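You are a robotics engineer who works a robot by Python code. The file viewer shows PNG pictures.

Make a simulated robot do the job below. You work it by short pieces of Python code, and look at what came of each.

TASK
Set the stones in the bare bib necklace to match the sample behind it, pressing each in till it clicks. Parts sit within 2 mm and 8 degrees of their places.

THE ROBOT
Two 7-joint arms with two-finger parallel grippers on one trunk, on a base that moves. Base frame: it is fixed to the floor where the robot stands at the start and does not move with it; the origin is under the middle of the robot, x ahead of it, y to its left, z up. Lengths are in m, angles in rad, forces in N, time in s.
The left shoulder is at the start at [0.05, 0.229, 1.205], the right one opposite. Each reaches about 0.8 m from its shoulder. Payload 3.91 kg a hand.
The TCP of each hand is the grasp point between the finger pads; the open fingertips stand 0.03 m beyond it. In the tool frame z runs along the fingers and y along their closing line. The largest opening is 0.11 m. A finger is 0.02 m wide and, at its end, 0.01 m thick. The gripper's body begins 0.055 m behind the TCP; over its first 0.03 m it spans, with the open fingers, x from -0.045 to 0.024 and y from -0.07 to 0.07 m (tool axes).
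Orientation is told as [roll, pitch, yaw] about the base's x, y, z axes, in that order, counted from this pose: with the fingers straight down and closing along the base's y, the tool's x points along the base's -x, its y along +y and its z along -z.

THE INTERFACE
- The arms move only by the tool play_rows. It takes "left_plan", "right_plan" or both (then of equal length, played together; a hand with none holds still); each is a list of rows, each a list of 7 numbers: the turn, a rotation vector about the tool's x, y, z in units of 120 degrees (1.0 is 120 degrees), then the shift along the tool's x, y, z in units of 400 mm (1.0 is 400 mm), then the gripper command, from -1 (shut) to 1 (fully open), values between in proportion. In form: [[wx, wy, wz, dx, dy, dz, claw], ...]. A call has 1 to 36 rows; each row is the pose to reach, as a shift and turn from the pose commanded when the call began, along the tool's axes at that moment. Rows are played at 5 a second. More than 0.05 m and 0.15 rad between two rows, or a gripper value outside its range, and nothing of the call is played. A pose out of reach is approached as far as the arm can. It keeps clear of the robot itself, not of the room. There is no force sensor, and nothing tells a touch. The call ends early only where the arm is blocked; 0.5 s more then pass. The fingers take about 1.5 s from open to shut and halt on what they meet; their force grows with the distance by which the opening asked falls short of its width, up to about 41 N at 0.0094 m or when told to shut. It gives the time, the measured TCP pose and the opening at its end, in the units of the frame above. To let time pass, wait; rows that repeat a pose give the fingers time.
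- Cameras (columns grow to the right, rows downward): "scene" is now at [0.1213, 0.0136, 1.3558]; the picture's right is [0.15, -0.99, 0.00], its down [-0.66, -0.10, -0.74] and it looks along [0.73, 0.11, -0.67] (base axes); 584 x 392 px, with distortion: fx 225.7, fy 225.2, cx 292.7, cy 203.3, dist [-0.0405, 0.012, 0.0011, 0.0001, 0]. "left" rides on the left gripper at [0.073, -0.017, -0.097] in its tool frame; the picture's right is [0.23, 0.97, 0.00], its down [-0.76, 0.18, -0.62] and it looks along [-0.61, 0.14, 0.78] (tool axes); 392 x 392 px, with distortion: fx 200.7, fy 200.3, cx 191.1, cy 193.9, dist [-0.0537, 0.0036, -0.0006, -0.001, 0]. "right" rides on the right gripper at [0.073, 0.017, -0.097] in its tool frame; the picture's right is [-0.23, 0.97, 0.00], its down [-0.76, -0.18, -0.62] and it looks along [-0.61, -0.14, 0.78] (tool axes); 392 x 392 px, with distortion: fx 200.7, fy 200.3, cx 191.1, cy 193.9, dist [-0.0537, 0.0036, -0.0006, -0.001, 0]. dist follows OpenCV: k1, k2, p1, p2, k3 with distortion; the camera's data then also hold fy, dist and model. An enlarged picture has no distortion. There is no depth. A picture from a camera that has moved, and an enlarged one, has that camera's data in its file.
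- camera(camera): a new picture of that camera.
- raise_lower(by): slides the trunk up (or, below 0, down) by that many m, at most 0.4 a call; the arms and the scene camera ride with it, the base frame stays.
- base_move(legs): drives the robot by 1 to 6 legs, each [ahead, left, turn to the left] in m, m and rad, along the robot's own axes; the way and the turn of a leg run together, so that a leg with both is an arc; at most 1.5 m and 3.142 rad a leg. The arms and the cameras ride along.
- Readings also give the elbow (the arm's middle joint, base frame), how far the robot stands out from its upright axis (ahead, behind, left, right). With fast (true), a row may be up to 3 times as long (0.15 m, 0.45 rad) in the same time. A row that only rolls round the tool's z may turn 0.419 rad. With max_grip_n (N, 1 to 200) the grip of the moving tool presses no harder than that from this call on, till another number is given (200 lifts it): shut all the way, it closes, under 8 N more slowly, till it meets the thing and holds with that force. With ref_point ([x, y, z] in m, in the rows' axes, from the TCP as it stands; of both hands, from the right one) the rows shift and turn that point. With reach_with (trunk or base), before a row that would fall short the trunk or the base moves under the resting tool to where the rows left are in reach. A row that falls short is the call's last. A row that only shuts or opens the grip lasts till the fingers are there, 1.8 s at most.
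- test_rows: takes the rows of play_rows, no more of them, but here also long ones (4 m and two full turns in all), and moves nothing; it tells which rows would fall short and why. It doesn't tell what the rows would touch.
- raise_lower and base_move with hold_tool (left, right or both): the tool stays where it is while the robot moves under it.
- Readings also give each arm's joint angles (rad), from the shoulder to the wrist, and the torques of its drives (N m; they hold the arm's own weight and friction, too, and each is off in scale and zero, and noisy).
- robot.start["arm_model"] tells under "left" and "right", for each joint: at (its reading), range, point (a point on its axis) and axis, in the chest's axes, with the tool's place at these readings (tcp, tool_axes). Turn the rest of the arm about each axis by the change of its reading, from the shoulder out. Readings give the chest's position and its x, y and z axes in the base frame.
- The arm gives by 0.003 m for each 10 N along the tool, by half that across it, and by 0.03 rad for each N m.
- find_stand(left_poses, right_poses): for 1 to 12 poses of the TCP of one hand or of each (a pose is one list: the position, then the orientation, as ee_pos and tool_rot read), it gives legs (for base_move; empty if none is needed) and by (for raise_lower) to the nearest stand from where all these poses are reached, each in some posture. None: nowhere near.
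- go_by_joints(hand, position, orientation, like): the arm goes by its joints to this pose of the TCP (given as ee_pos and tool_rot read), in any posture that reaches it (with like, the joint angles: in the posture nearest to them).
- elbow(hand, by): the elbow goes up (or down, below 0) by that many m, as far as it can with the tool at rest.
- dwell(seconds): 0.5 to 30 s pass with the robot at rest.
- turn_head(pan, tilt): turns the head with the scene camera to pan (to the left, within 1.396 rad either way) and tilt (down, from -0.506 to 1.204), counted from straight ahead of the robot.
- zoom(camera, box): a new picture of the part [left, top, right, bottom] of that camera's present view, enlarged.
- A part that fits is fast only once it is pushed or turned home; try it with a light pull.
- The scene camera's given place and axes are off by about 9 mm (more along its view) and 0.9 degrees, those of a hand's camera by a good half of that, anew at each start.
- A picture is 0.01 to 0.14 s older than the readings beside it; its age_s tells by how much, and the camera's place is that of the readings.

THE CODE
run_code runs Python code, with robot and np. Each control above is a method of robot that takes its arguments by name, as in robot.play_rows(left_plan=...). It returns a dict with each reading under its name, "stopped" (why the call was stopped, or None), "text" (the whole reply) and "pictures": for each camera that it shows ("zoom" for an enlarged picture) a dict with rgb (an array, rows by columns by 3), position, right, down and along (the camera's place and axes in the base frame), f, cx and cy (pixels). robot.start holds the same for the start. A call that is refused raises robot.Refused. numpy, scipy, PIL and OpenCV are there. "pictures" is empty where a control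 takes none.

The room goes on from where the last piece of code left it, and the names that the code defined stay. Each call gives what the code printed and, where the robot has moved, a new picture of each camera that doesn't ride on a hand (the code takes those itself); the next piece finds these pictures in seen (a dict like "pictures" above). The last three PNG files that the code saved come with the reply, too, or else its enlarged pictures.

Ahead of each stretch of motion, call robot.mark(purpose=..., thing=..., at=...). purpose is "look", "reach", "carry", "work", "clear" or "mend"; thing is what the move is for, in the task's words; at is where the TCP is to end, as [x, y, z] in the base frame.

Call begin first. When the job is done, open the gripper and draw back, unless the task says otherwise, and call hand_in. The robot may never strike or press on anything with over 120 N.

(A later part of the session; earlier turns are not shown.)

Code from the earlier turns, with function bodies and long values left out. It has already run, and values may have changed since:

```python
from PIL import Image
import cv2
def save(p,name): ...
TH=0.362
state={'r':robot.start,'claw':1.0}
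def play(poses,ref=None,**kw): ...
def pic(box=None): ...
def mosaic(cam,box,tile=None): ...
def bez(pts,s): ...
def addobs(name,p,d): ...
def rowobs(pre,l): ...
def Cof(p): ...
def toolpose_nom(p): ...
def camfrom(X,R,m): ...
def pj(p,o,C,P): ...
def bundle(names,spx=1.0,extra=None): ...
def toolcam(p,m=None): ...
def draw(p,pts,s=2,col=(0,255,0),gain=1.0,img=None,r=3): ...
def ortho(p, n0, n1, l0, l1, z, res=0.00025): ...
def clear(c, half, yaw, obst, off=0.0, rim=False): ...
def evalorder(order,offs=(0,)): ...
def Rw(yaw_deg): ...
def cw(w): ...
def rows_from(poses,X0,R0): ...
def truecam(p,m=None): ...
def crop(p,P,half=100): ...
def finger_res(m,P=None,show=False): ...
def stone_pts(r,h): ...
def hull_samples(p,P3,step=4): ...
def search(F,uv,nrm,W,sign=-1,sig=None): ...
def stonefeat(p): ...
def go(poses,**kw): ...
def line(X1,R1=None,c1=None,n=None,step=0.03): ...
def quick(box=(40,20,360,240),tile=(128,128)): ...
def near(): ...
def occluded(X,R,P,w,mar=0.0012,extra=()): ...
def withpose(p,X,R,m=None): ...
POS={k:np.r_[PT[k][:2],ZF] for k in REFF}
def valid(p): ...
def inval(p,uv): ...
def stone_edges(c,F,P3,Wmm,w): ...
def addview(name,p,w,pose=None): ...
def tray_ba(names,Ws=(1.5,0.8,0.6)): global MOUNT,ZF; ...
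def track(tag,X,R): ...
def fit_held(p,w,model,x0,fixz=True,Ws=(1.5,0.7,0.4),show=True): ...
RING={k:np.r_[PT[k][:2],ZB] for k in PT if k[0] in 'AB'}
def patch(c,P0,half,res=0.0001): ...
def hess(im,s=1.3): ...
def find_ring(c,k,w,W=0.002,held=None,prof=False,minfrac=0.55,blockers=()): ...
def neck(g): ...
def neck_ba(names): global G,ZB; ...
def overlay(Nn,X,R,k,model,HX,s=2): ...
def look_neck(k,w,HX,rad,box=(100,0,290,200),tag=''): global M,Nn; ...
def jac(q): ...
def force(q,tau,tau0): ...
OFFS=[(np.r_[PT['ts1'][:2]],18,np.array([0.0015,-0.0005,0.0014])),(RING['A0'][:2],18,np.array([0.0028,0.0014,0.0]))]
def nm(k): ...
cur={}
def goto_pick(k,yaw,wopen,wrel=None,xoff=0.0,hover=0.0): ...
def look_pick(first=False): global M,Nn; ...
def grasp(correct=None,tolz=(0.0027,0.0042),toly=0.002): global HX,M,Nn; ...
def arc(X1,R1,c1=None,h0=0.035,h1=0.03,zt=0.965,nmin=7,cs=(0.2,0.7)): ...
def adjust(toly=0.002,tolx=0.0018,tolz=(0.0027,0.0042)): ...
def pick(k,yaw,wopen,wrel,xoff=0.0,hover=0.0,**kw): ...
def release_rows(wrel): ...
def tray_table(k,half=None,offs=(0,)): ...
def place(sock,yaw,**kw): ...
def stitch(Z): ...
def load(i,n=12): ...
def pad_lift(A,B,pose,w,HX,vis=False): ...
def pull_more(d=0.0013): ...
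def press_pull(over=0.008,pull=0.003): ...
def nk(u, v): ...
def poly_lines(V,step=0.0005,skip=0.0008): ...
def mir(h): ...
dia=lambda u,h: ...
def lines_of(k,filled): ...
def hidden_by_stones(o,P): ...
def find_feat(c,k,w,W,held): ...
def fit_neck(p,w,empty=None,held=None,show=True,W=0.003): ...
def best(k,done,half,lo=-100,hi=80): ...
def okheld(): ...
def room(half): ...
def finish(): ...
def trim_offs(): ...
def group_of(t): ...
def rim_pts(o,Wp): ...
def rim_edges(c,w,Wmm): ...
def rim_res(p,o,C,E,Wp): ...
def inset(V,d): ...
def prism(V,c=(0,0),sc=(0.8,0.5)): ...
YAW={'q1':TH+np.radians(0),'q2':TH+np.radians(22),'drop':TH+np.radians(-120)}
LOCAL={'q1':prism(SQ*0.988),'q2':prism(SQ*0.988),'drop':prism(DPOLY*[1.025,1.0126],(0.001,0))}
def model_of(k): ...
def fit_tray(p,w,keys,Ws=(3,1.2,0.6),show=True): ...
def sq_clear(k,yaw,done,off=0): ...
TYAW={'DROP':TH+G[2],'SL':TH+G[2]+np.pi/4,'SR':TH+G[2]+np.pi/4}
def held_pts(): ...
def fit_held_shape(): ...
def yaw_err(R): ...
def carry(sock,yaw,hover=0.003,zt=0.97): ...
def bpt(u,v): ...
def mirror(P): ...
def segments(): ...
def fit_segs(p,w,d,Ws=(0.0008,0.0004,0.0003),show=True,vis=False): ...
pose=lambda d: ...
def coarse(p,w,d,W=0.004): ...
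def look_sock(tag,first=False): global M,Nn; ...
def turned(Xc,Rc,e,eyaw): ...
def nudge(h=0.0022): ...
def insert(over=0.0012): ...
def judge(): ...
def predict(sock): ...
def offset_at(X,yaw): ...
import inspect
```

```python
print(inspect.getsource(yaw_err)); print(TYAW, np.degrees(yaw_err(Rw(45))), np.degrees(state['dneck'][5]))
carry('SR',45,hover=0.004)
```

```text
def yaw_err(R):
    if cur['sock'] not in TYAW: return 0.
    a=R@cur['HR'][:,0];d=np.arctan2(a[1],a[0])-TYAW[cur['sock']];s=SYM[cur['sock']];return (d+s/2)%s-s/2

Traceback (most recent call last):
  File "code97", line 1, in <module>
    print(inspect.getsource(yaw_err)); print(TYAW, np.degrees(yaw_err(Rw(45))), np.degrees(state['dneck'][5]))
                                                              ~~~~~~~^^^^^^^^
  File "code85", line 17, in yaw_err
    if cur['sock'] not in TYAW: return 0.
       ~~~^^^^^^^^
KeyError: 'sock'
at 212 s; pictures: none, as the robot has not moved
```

```python
cur['sock']='SR'
print({k:np.degrees(v-TH) for k,v in TYAW.items()}, np.degrees(yaw_err(Rw(45))), np.degrees(state['dneck'][5]))
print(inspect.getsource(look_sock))
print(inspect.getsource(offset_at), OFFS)
```

```text
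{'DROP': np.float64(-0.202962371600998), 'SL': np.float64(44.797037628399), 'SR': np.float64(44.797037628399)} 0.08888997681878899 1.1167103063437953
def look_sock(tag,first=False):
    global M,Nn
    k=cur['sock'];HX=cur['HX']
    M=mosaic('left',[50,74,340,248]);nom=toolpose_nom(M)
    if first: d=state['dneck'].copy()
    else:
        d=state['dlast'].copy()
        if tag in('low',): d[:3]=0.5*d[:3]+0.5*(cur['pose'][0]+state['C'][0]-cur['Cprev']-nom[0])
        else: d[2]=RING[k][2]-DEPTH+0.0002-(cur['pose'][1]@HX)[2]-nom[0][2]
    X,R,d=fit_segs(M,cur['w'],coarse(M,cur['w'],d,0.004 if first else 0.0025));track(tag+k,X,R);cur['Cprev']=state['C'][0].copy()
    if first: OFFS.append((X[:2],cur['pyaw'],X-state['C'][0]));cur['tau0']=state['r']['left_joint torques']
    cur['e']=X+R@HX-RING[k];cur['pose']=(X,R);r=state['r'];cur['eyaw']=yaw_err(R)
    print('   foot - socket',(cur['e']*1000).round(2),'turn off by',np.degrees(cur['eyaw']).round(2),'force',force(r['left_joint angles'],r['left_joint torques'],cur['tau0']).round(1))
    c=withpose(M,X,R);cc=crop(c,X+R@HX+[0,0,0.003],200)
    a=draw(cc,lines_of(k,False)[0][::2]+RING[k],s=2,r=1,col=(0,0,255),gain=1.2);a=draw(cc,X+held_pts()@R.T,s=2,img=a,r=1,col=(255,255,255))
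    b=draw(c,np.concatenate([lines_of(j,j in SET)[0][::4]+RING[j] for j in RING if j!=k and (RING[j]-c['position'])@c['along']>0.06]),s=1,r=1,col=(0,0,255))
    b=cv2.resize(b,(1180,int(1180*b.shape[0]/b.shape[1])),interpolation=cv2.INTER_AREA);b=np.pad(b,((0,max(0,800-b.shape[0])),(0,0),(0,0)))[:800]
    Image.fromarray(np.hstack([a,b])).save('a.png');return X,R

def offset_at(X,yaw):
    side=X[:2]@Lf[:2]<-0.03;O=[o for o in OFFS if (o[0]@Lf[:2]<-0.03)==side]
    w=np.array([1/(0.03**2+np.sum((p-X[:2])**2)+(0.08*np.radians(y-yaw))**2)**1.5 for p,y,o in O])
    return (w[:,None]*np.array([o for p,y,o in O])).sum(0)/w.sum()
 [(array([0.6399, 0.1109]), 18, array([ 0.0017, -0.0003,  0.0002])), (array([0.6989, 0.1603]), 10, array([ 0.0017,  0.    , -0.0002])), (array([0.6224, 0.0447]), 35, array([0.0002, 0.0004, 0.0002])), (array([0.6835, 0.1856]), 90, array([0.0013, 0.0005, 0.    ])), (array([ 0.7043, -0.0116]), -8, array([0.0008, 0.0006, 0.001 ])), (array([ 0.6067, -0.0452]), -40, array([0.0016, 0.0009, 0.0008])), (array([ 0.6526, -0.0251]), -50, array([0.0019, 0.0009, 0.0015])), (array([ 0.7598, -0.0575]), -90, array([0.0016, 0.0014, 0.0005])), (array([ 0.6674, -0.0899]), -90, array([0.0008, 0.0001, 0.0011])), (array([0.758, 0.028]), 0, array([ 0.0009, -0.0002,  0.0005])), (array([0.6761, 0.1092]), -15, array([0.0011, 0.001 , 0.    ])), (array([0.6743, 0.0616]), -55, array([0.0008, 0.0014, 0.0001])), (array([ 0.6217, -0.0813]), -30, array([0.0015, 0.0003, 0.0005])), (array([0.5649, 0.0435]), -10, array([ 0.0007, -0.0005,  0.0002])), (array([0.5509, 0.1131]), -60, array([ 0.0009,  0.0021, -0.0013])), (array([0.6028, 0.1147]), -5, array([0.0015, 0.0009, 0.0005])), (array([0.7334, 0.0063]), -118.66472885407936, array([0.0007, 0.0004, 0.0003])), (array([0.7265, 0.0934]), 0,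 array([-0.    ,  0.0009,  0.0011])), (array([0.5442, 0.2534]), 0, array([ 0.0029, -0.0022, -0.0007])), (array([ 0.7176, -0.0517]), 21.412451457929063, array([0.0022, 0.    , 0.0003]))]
at 212 s; pictures: none, as the robot has not moved
```

```python
carry('SR',45,hover=0.004)
```

```text
t 215.3 stop None pos [0.5439 0.2577 0.9344] err mm [ 2.3  1.5 -0.7] rot err [-0.0022 -0.0023 -0.0034] w 0.0153
   coarse shift [0.9 0.6] peak 1.92
seg fit {'A5': 2, 'A6': 5, 'A7': 4, 'A8': 3, 'B2': 1, 'B3': 1, 'B5': 5, 'B6': 5, 'BIG': 1, 'SR': 2, 'DROP': 4, 'plate': 9} med/90% px 0.5 1.07 d [ 0.3 -2.5 -0.5 -3.1  7.  15.2] sd [0.08 0.11 0.11] | true-cmd [ 2.44 -0.72 -1.18]
   foot - socket [-0.56  1.3   3.52] turn off by -0.49 force [0. 0. 0.]
at 215 s; pictures: scene, a.png
```

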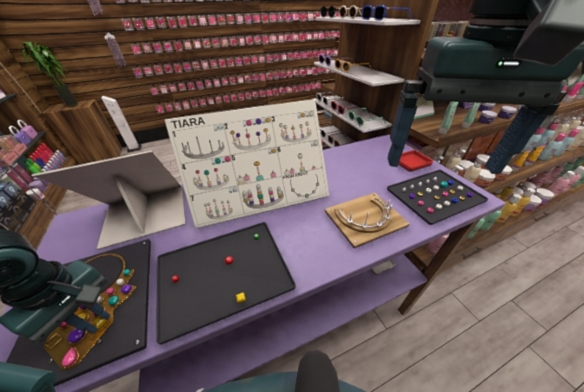

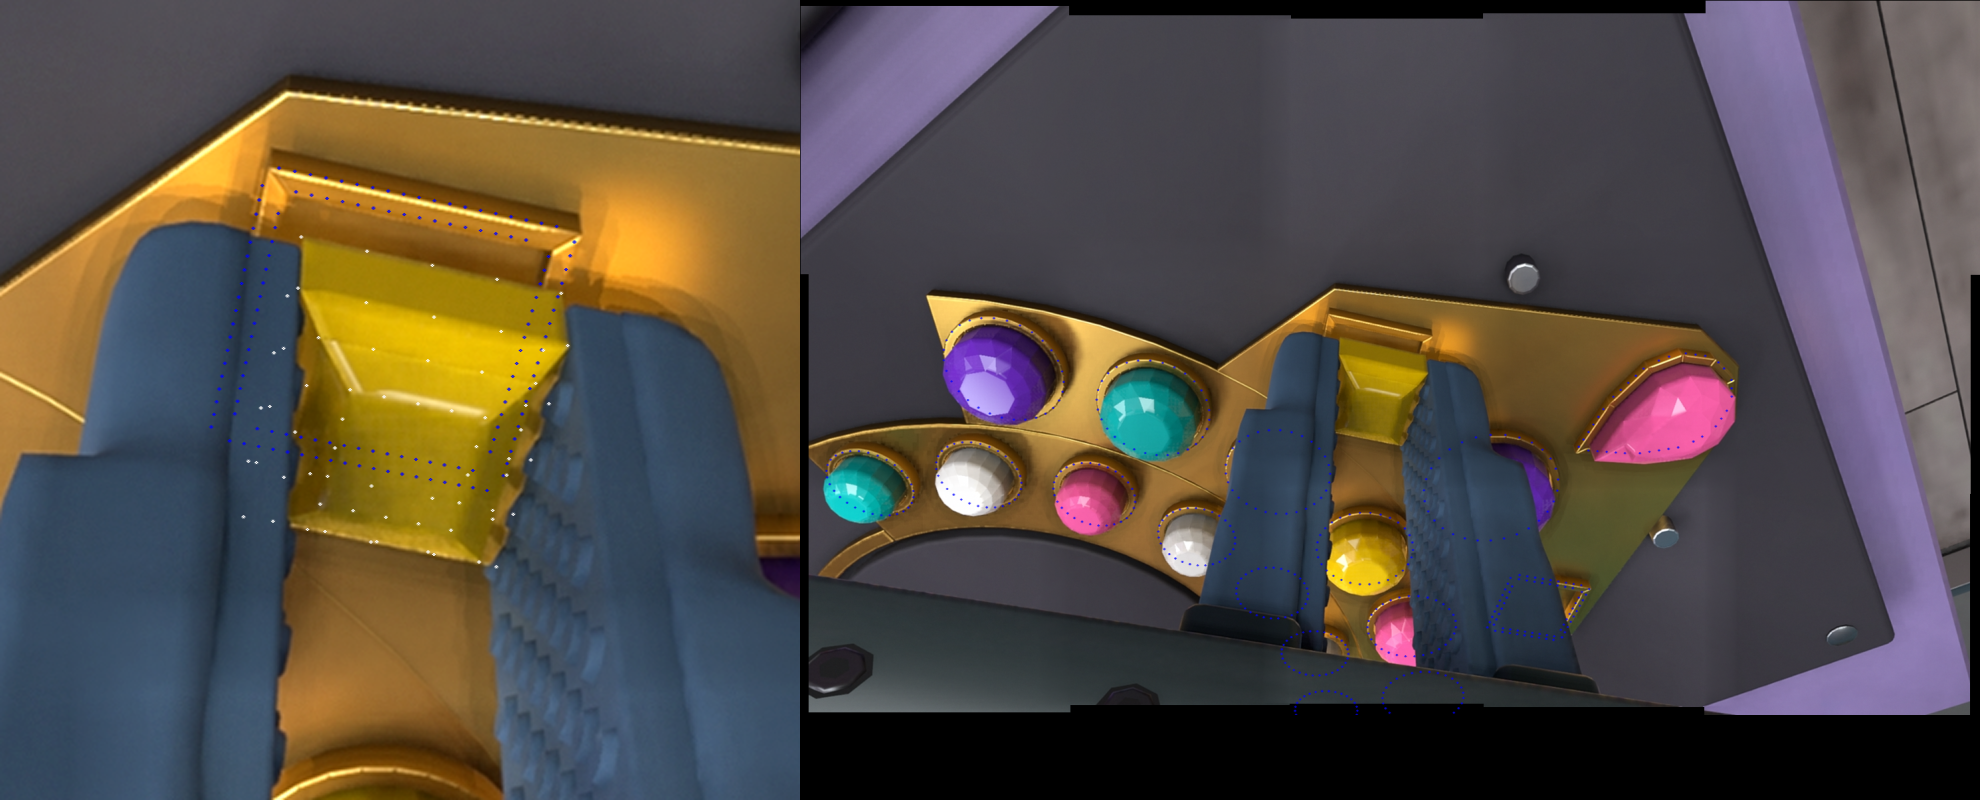

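```python
insert()
```

```text
t 216.2 stop None pos [0.5448 0.2556 0.9293] err mm [2.7 0.7 1. ] rot err [-0.0017 -0.0036 -0.0039] w 0.0153
   coarse shift [-1.05 -0.6 ] peak 1.55
seg fit {'A5': 2, 'A6': 4, 'A7': 4, 'A8': 4, 'B3': 1, 'B5': 5, 'B6': 5, 'SR': 1, 'DROP': 2, 'plate': 11} med/90% px 0.37 0.97 d [ 1.4 -2.2 -0.4  3.7 10.5 15.5] sd [0.1  0.09 0.11] | true-cmd [ 2.64 -0.89  0.93]
   foot - socket [ 0.1   0.09 -1.18] turn off by 0.06 force [ 0.2  0.4 -4.5]
at 216 s; pictures: scene, a.png
```

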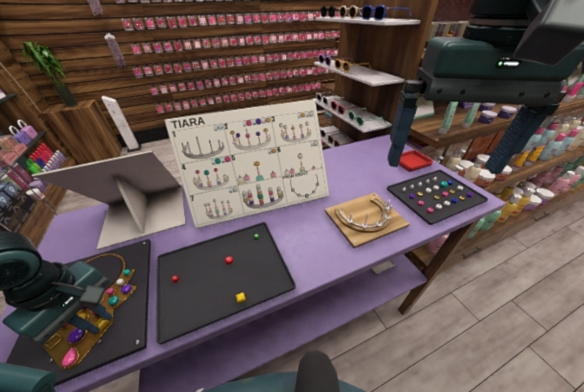

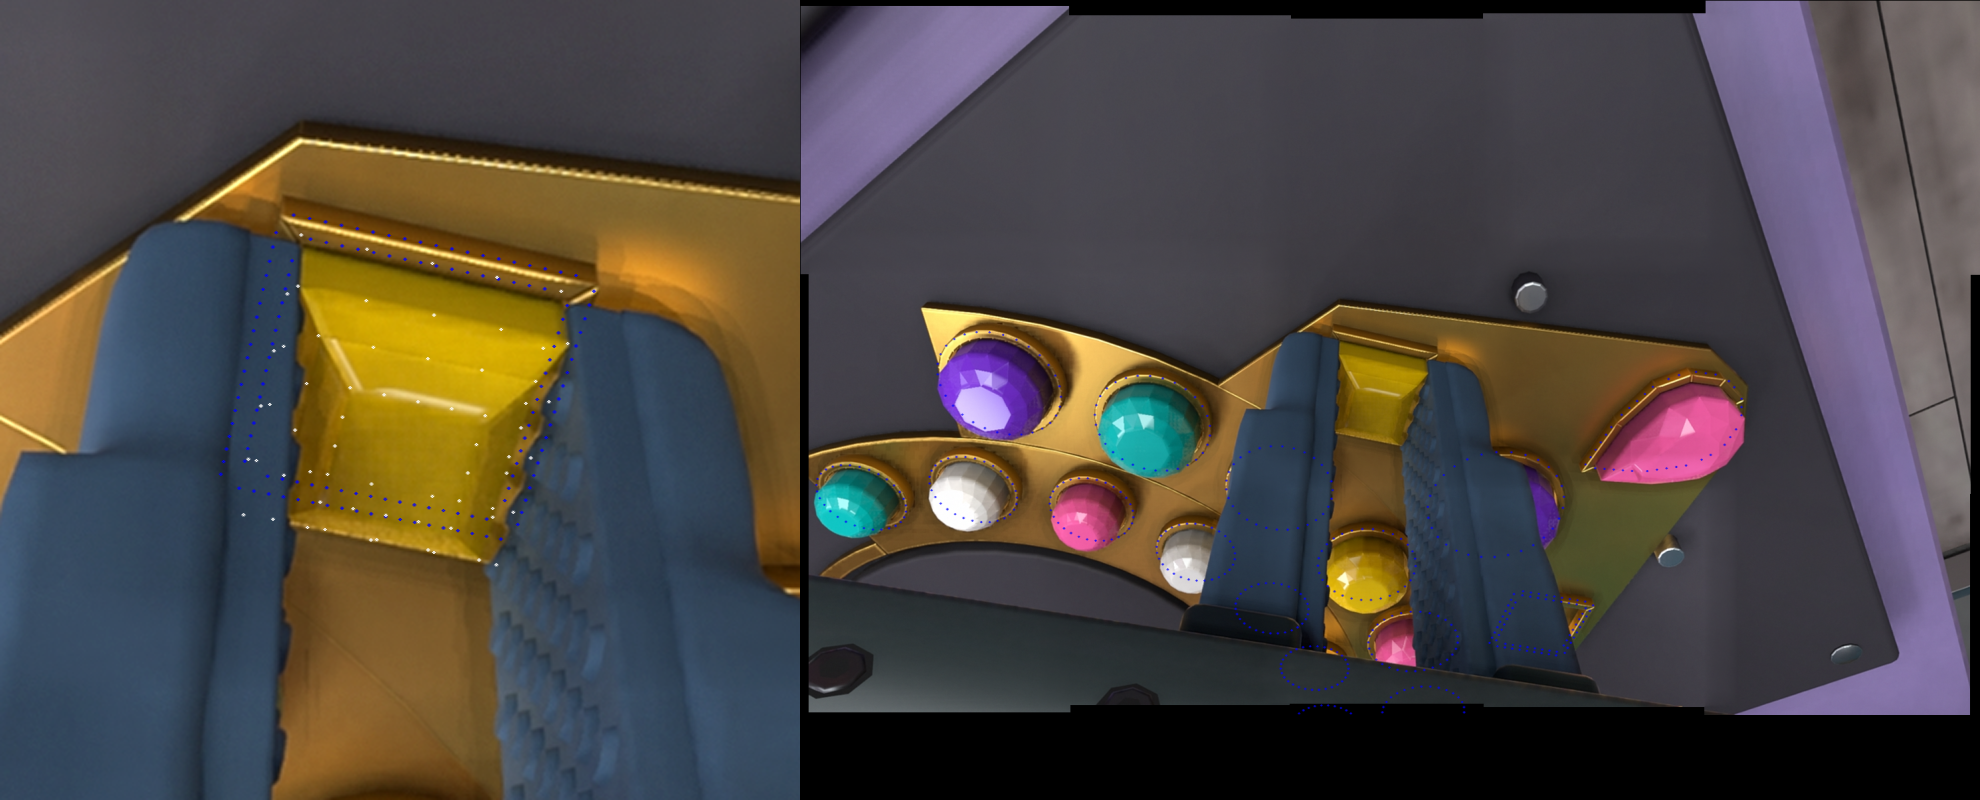

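```python
press_pull()
```

```text
t 217.9 stop None pos [0.5422 0.2558 0.9325] err mm [0.1 0.9 0. ] rot err [-0.0044 -0.0046 -0.0039] w 0.0153
   coarse shift [-0.15 -1.35] peak 1.28
seg fit {'A5': 2, 'A6': 5, 'A7': 1, 'A8': 5, 'B5': 4, 'B6': 3, 'SR': 1, 'DROP': 3, 'plate': 6} med/90% px 0.42 1.01 d [  0.9  -0.3  -1.8 -17.7   5.2   9.4] sd [0.1  0.12 0.14] | true-cmd [ 0.7   1.1  -1.89]
   foot - socket [-1.64  1.3   0.23] turn off by -0.27 force [-0.4  0.2  2.3]
   PULL: rise against the pad [-0.89 -0.11  2.96] sd 0.1 against the necklace 1.41
   NOT PROVEN
at 218 s; pictures: scene, a.png, b.png
```

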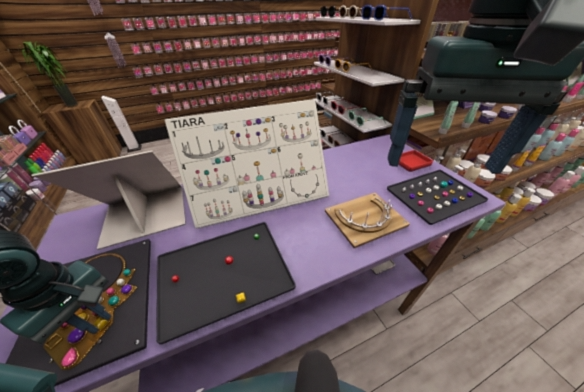

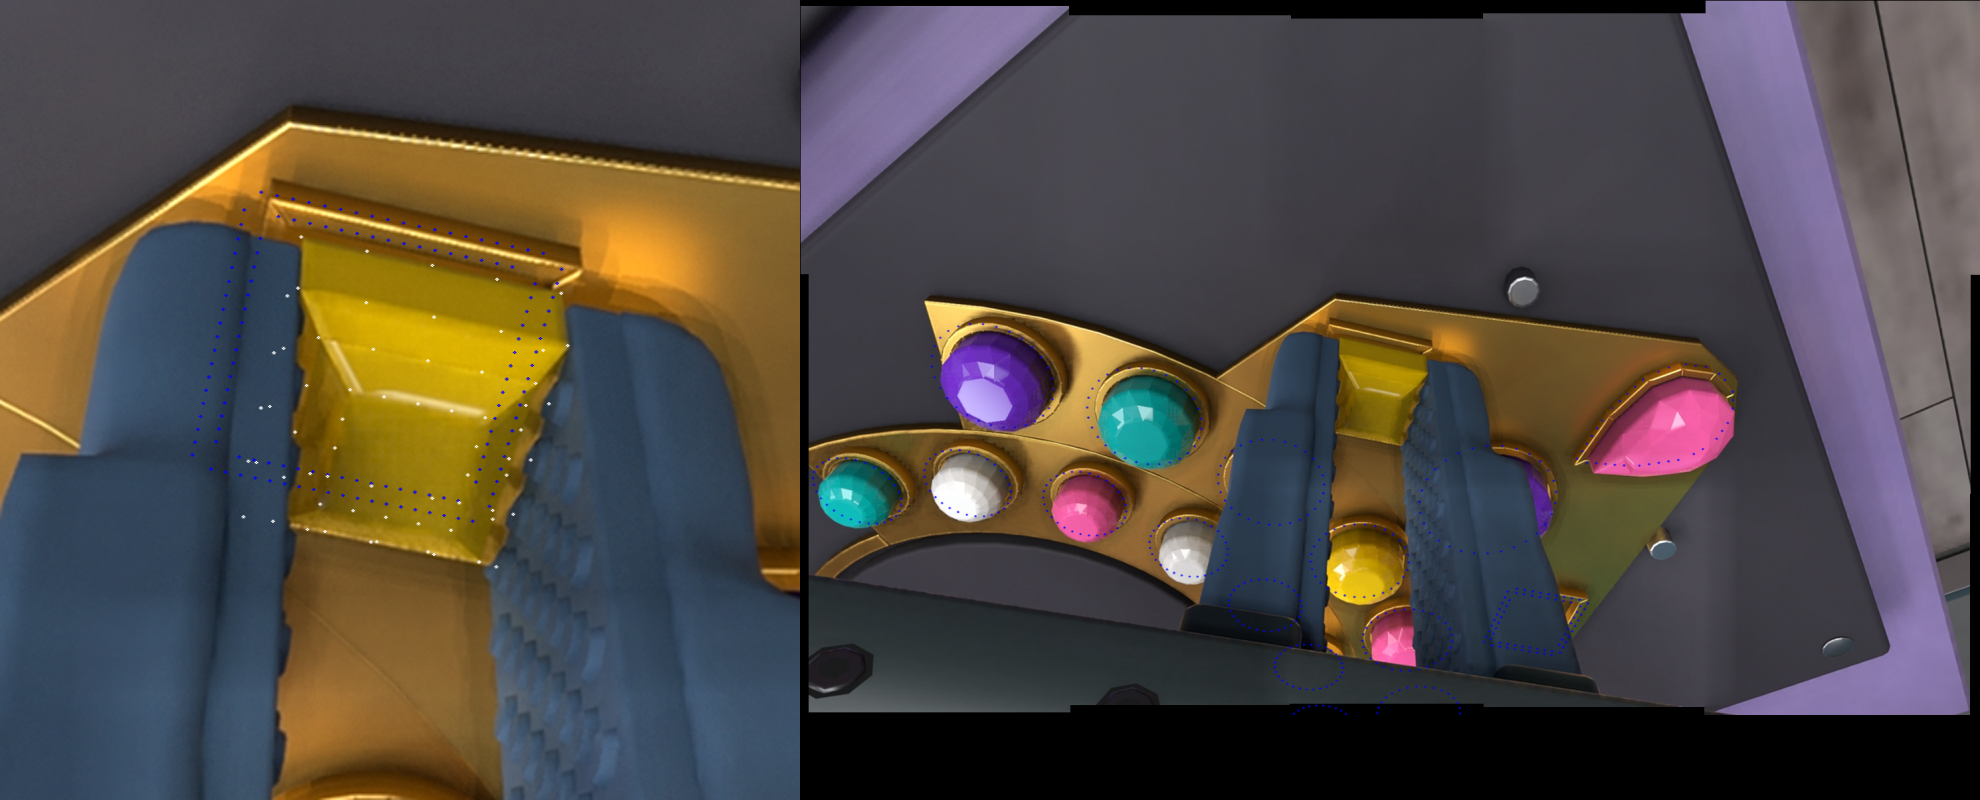

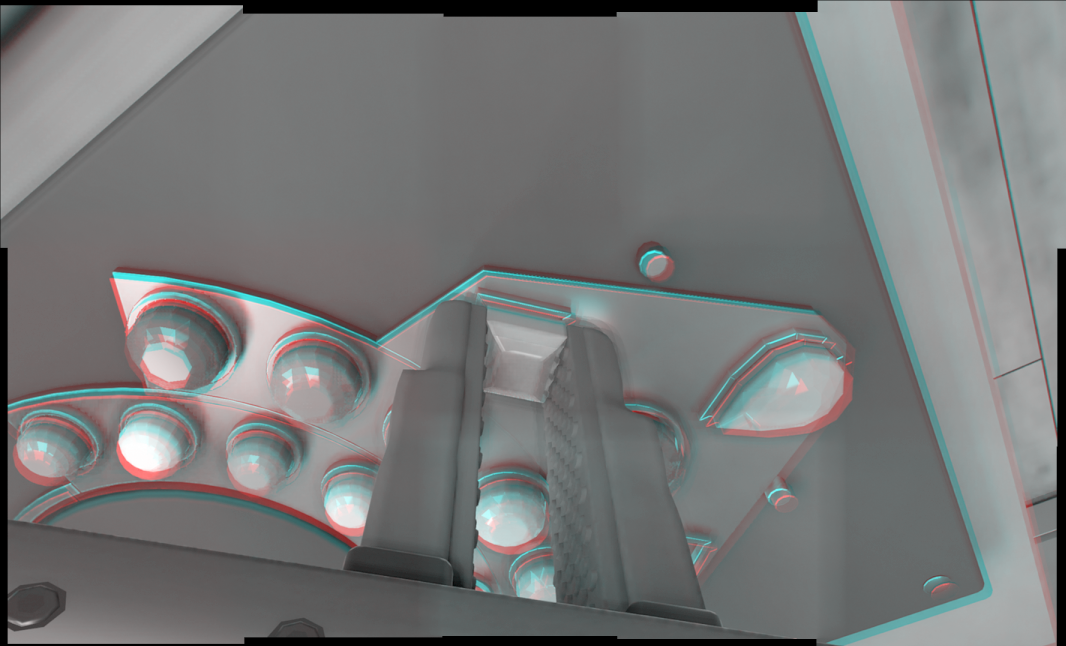

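```python
M=mosaic('left',[50,74,340,248]);nom=toolpose_nom(M)
d=np.array([0.8,-2.3,-0.5,0,7,15.3])*1e-3
X,R,d=fit_segs(M,cur['w'],coarse(M,cur['w'],d,0.003))
e=X+R@cur['HX']-RING['SR'];print(e*1000,np.degrees(yaw_err(R)), (X-state['C'][0])*1000)
print('touch',cur['touch'][2]*1000, 'zseat',cur['zseat'],'C',state['C'][0], RING['SR'], RING['BIG'], RING['B4'])
save(pic([140,125,240,225])['rgb'],'z.png') if False else None
p=pic([140,130,240,200]);Image.fromarray(p['rgb']).resize((p['rgb'].shape[1]*2,p['rgb'].shape[0]*2)).save('z.png')
```

```text
   coarse shift [-1.05 -0.15] peak 1.62
seg fit {'A5': 2, 'A6': 4, 'A7': 5, 'A8': 3, 'B2': 1, 'B3': 1, 'B5': 5, 'B6': 5, 'SR': 1, 'DROP': 2, 'plate': 10} med/90% px 0.43 0.96 d [ 1.9 -2.2 -0.1  3.1  8.9 16.8] sd [0.11 0.09 0.11] | true-cmd [ 1.69 -0.84 -0.17]
[-0.7786  0.0432  1.9233] 0.1489481663286504 [ 1.6864 -0.8374 -0.1735]
touch [ 0.0972  0.0931 -1.1775] zseat 0.9294548436813584 C [0.5421 0.2549 0.9325] [0.5442 0.2534 0.8977] [0.5236 0.2884 0.8977] [0.5684 0.2743 0.8977]
at 218 s; pictures: z.png
```

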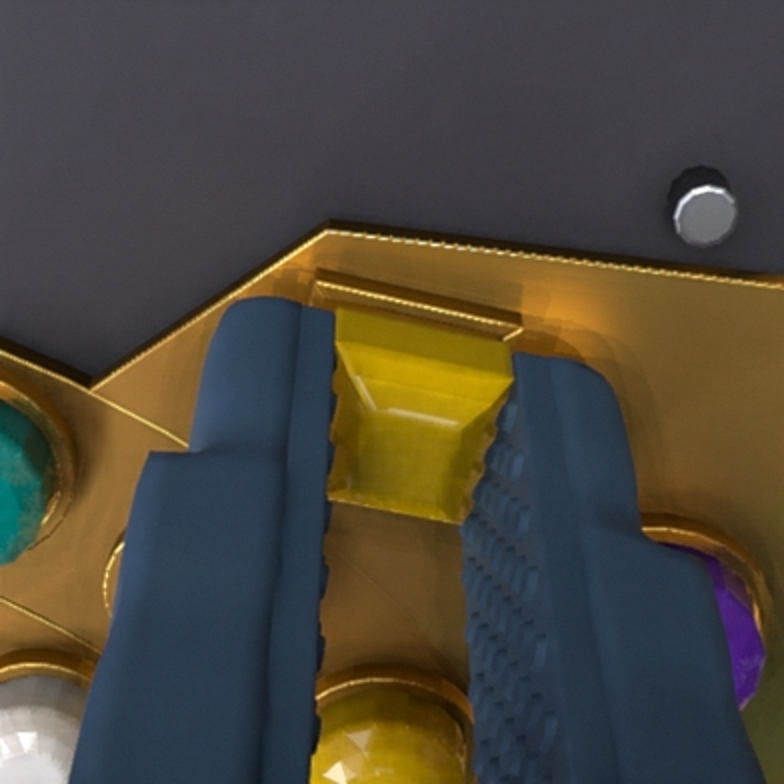

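```python
cur['e']=e;cur['pose']=(X,R);cur['eyaw']=yaw_err(R);cur['Cprev']=state['C'][0].copy();state['dlast']=d.copy()
print('room',room(0.0153/2))
Xc,Rc=state['C']
robot.mark(purpose='mend',thing='lift the freed yellow square clear of its socket',at=(X+[0,0,0.001]).tolist())
go([(Xc+[0,0,0.008],Rc,-1),(Xc+[0,0,0.011],Rc,-1),(Xc+[0,0,0.006],Rc,-1),(Xc+[0,0,0.001],Rc,-1)])
look_sock('low')
```

```text
room 0.007107395547950144
t 218.9 stop None pos [0.5442 0.256  0.9345] err mm [2.1 1.1 1. ] rot err [-0.0035 -0.0028 -0.0039] w 0.0153
   coarse shift [ 0.45 -1.05] peak 1.43
seg fit {'A5': 2, 'A6': 4, 'A7': 3, 'A8': 4, 'B5': 5, 'B6': 5, 'SR': 3, 'DROP': 2, 'plate': 8} med/90% px 0.45 0.96 d [ 1.  -1.2 -0.2  1.7  9.8 18.1] sd [0.09 0.1  0.12] | true-cmd [1.68 0.06 0.6 ]
   foot - socket [-0.9  0.9  3.7] turn off by 0.14 force [-0.5  0.2  1.4]
at 219 s; pictures: scene, a.png
```

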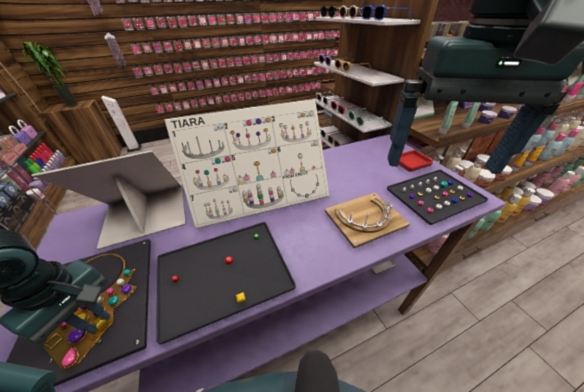

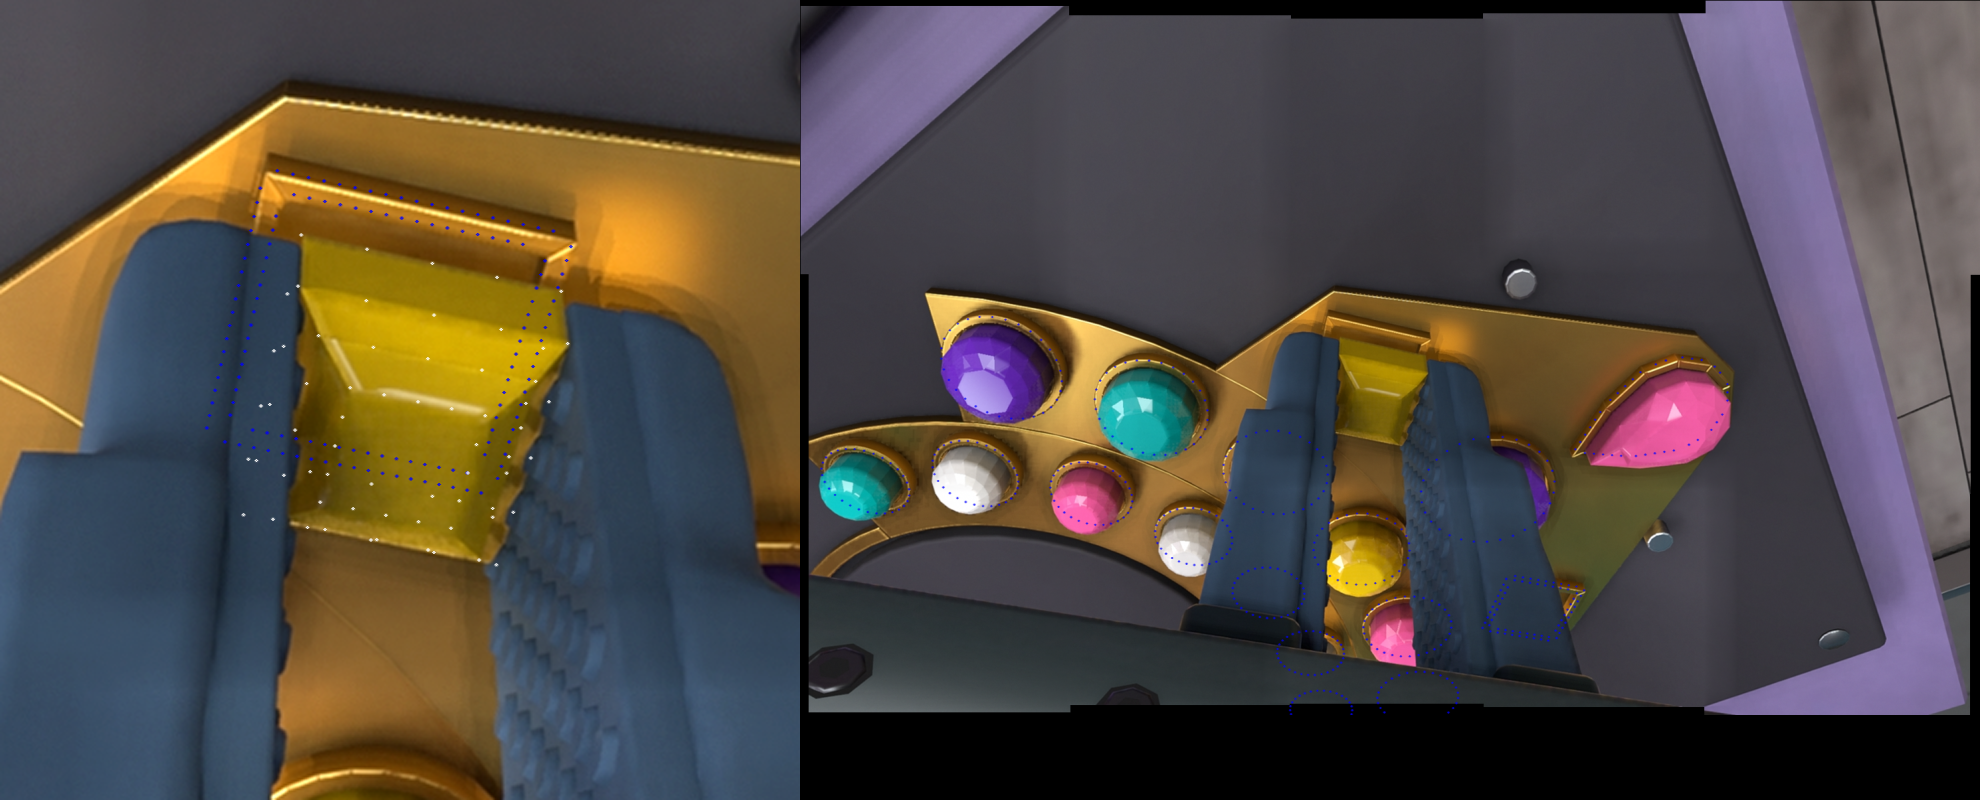

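```python
insert(over=0.0015)
```

```text
t 219.7 stop None pos [0.5448 0.2549 0.9297] err mm [1.8 0.9 2.7] rot err [ 0.0001 -0.0045 -0.0039] w 0.0153
   coarse shift [0.3  0.45] peak 1.61
seg fit {'A5': 2, 'A6': 4, 'A7': 5, 'A8': 5, 'B5': 5, 'B6': 5, 'BIG': 1, 'SR': 1, 'DROP': 3, 'plate': 5} med/90% px 0.51 1.11 d [ 0.4 -2.1 -0.7 10.3  4.2 18.4] sd [0.12 0.1  0.14] | true-cmd [ 1.53 -0.53  1.97]
   foot - socket [ 0.12 -0.18 -1.44] turn off by 0.22 force [  1.4  -1.3 -10.1]
at 220 s; pictures: scene, a.png
```

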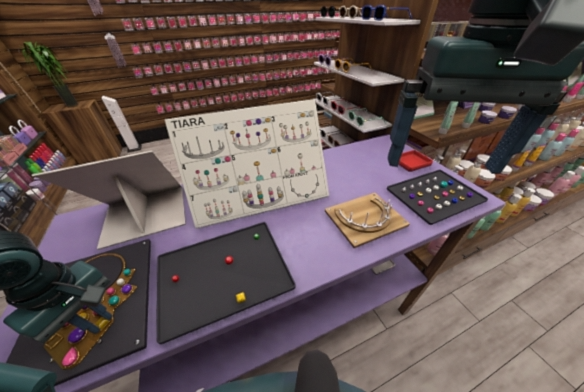

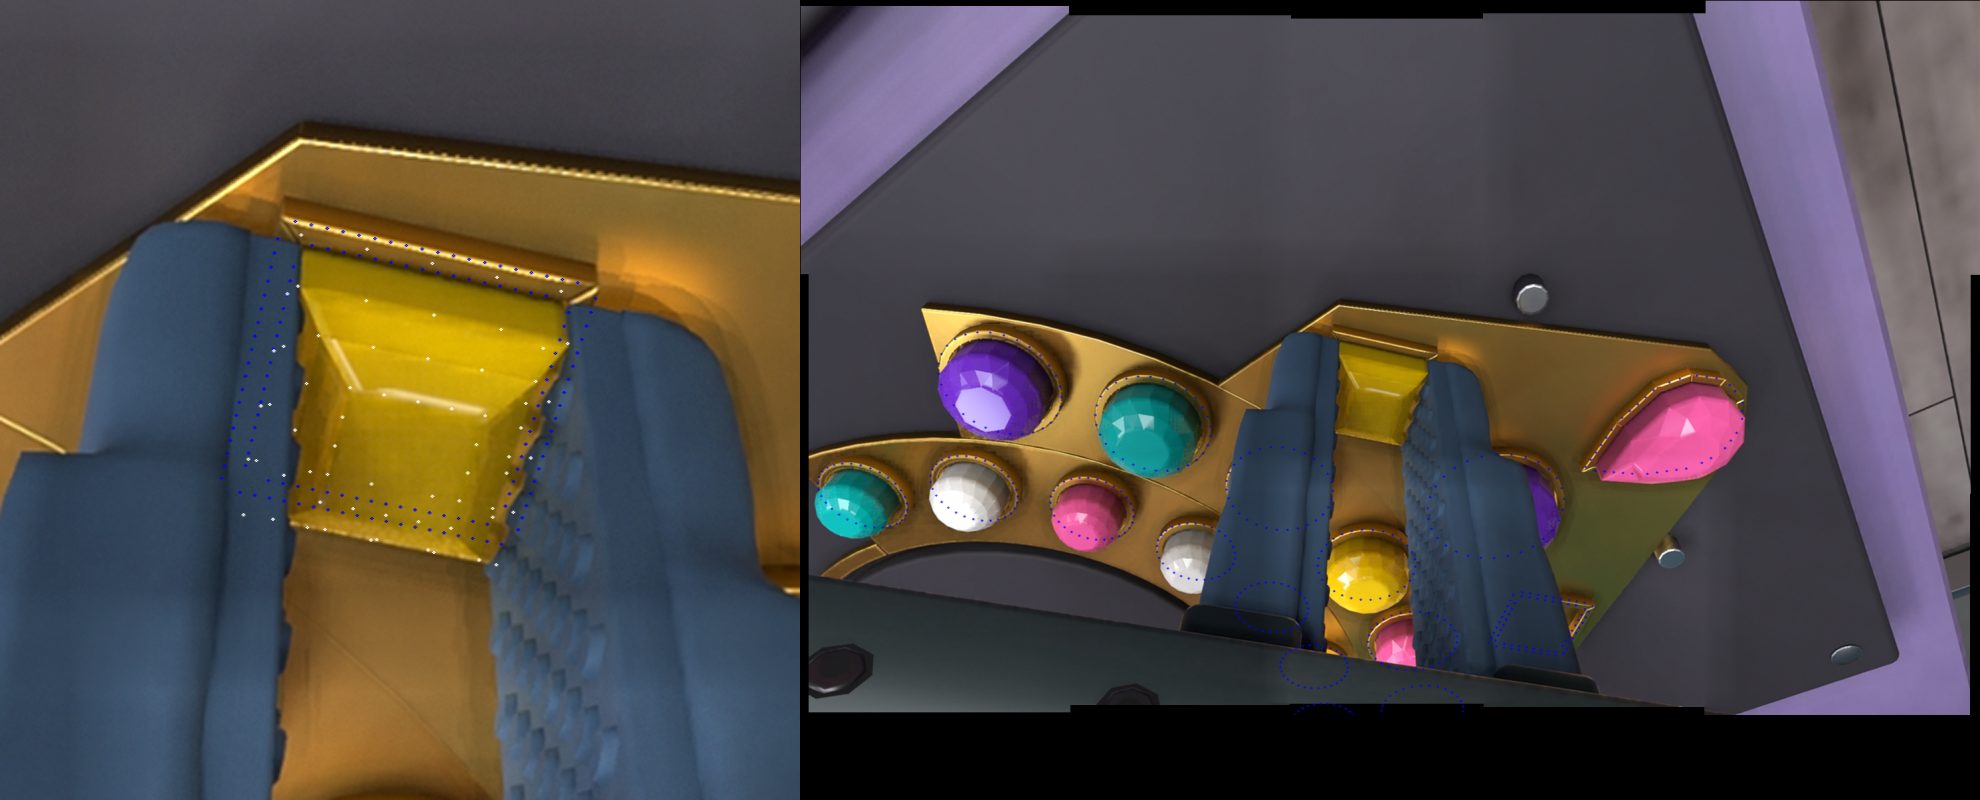

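```python
Xc,Rc=state['C'];zc=cur['zseat'];cur['touch']=(M,cur['pose'],cur['e'].copy());Xt=cur['pose'][0]
print(zc)
robot.mark(purpose='work',thing='press the '+cur['name']+' till it clicks',at=Xt.tolist())
go([(np.r_[Xc[:2],z],Rc,-1) for z in (zc-0.006,zc-0.010,zc-0.010)]);look_sock('press')
def diffpic(A,B,fn='b.png',box=None):
    g=lambda m:cv2.cvtColor(m['rgb'],cv2.COLOR_RGB2GRAY)
    im=(255*(np.dstack([g(A),g(B),g(B)])/255.)**0.6).astype(np.uint8)
    Image.fromarray(im).save(fn)
diffpic(cur['touch'][0],M)
```

```text
0.9284555657159764
t 220.4 stop None pos [0.5448 0.2547 0.9296] err mm [ 1.8  0.7 11.1] rot err [ 0.0038 -0.0084 -0.005 ] w 0.0153
   coarse shift [-0.15 -0.3 ] peak 1.66
seg fit {'A5': 2, 'A6': 4, 'A7': 3, 'A8': 4, 'B3': 1, 'B5': 5, 'B6': 5, 'BIG': 1, 'DROP': 4, 'plate': 9} med/90% px 0.33 1.09 d [ 0.4 -1.6 -0.6  2.8  6.8 16.2] sd [0.11 0.09 0.11] | true-cmd [ 1.36 -0.45 10.99]
   foot - socket [-0.05 -0.22 -0.92] turn off by 0.01 force [  1.6  -6.1 -31. ]
at 220 s; pictures: scene, a.png, b.png
```

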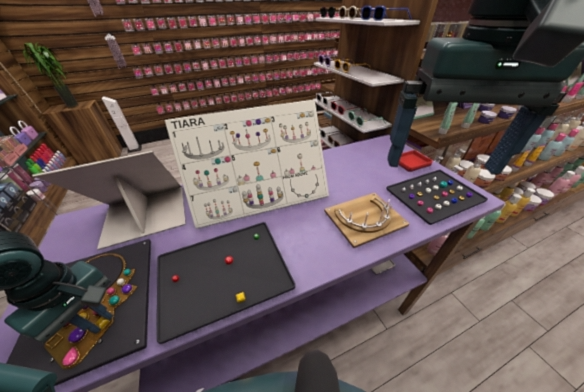

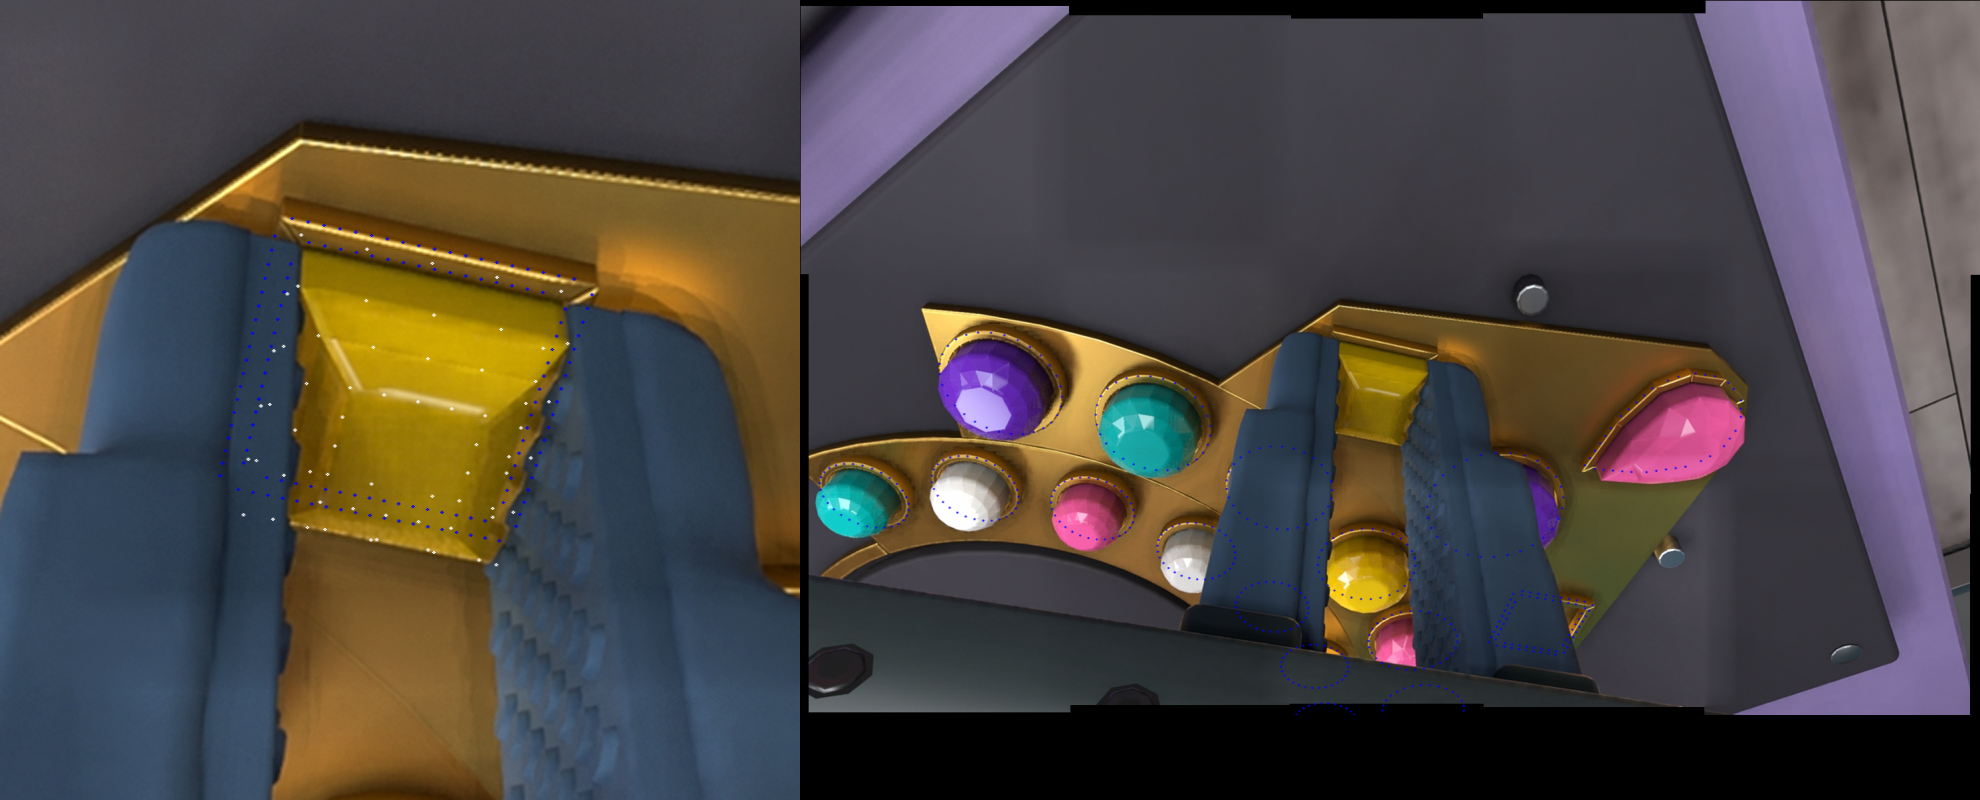

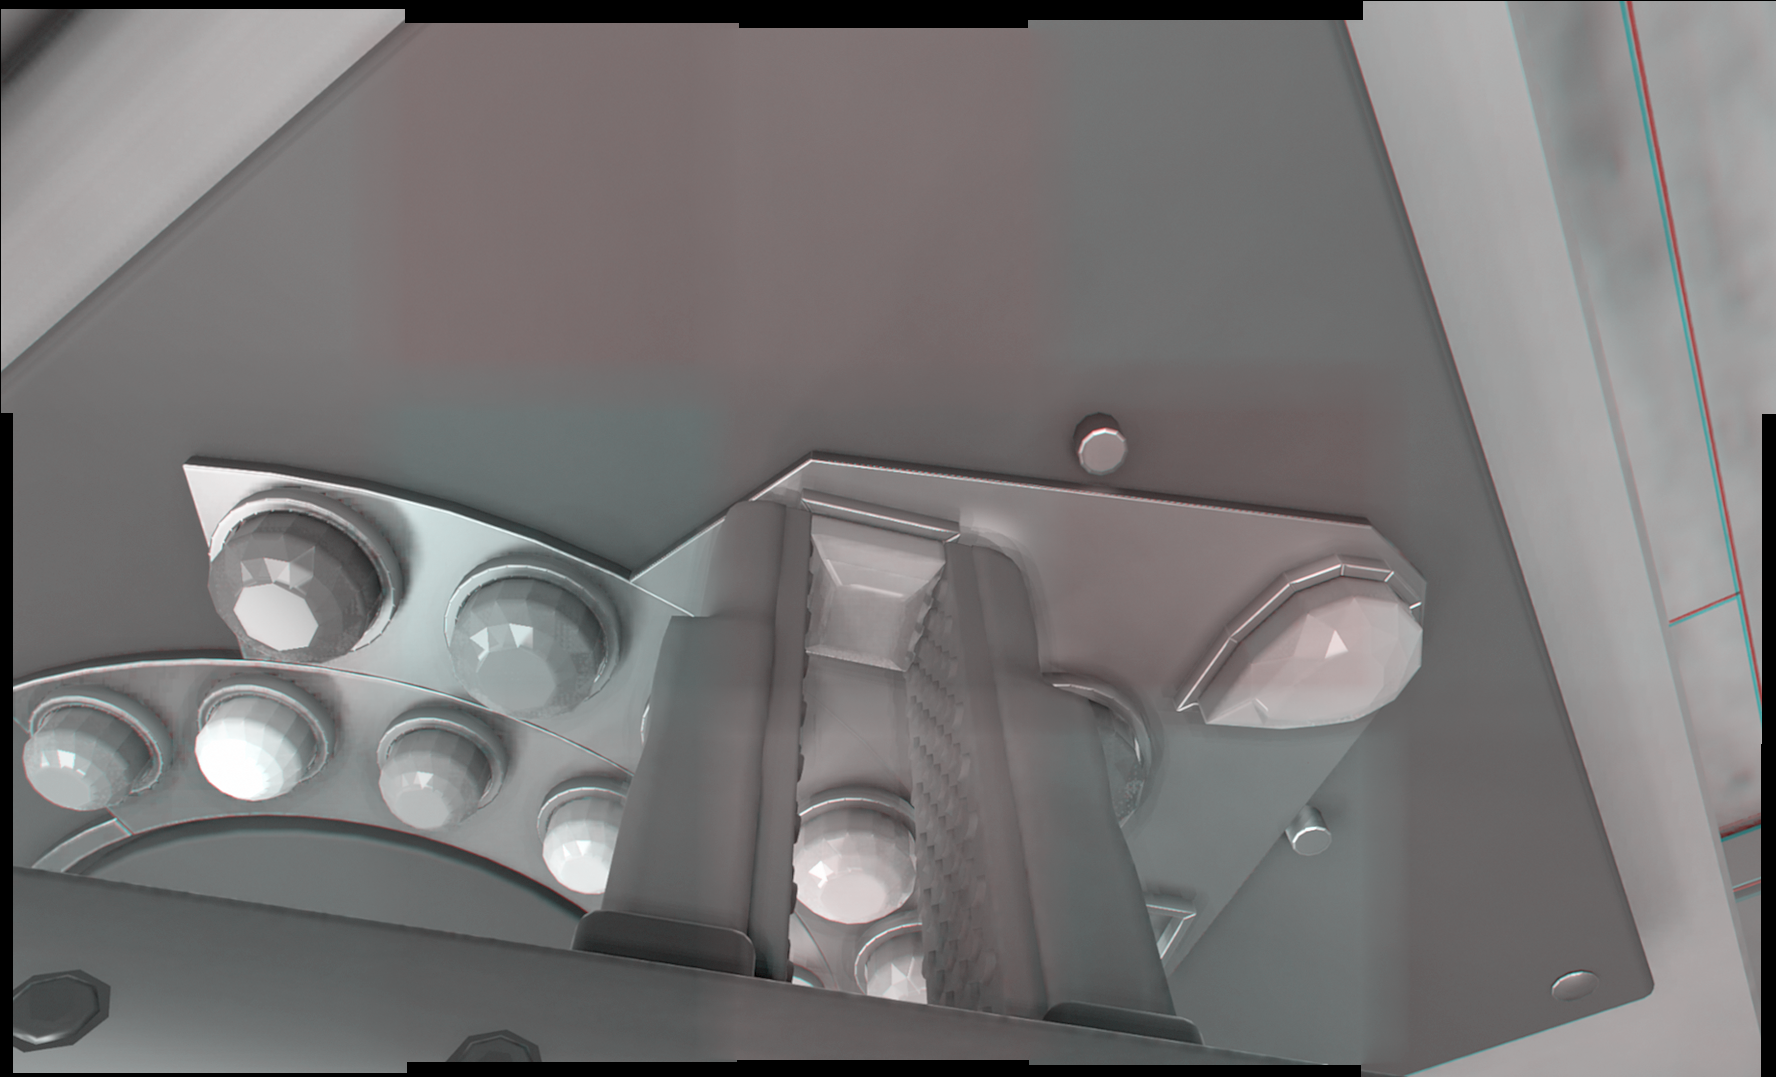

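```python
zc=cur['zseat']=0.9293
robot.mark(purpose='work',thing='light pull on the '+cur['name'],at=(Xt+[0,0,0.002]).tolist())
go([(np.r_[Xc[:2],z],Rc,-1) for z in (zc-0.0035,zc+0.0015,zc+0.003)]);look_sock('pull');cur['zrest']=zc-0.0002;judge()
```

```text
t 221.5 stop None pos [0.5444 0.2553 0.9331] err mm [1.4 1.3 0.8] rot err [-0.0044 -0.0046 -0.0049] w 0.0153
   coarse shift [-0.15 -1.95] peak 1.36
seg fit {'A5': 1, 'A6': 5, 'A7': 3, 'A8': 4, 'B5': 4, 'B6': 2, 'SR': 1, 'DROP': 3, 'plate': 2} med/90% px 0.45 1.21 d [ 0.5 -0.2 -3.   0.3  4.9 14.1] sd [0.14 0.11 0.11] | true-cmd [ 0.84  0.72 -2.5 ]
   foot - socket [-0.59  0.62 -0.55] turn off by -0.08 force [-1.1  0.2  0.7]
   PULL: rise against the pad [-0.07 -1.49  2.76] sd 0.1 against the necklace 0.89
   FAST
at 221 s; pictures: scene, a.png, b.png
```

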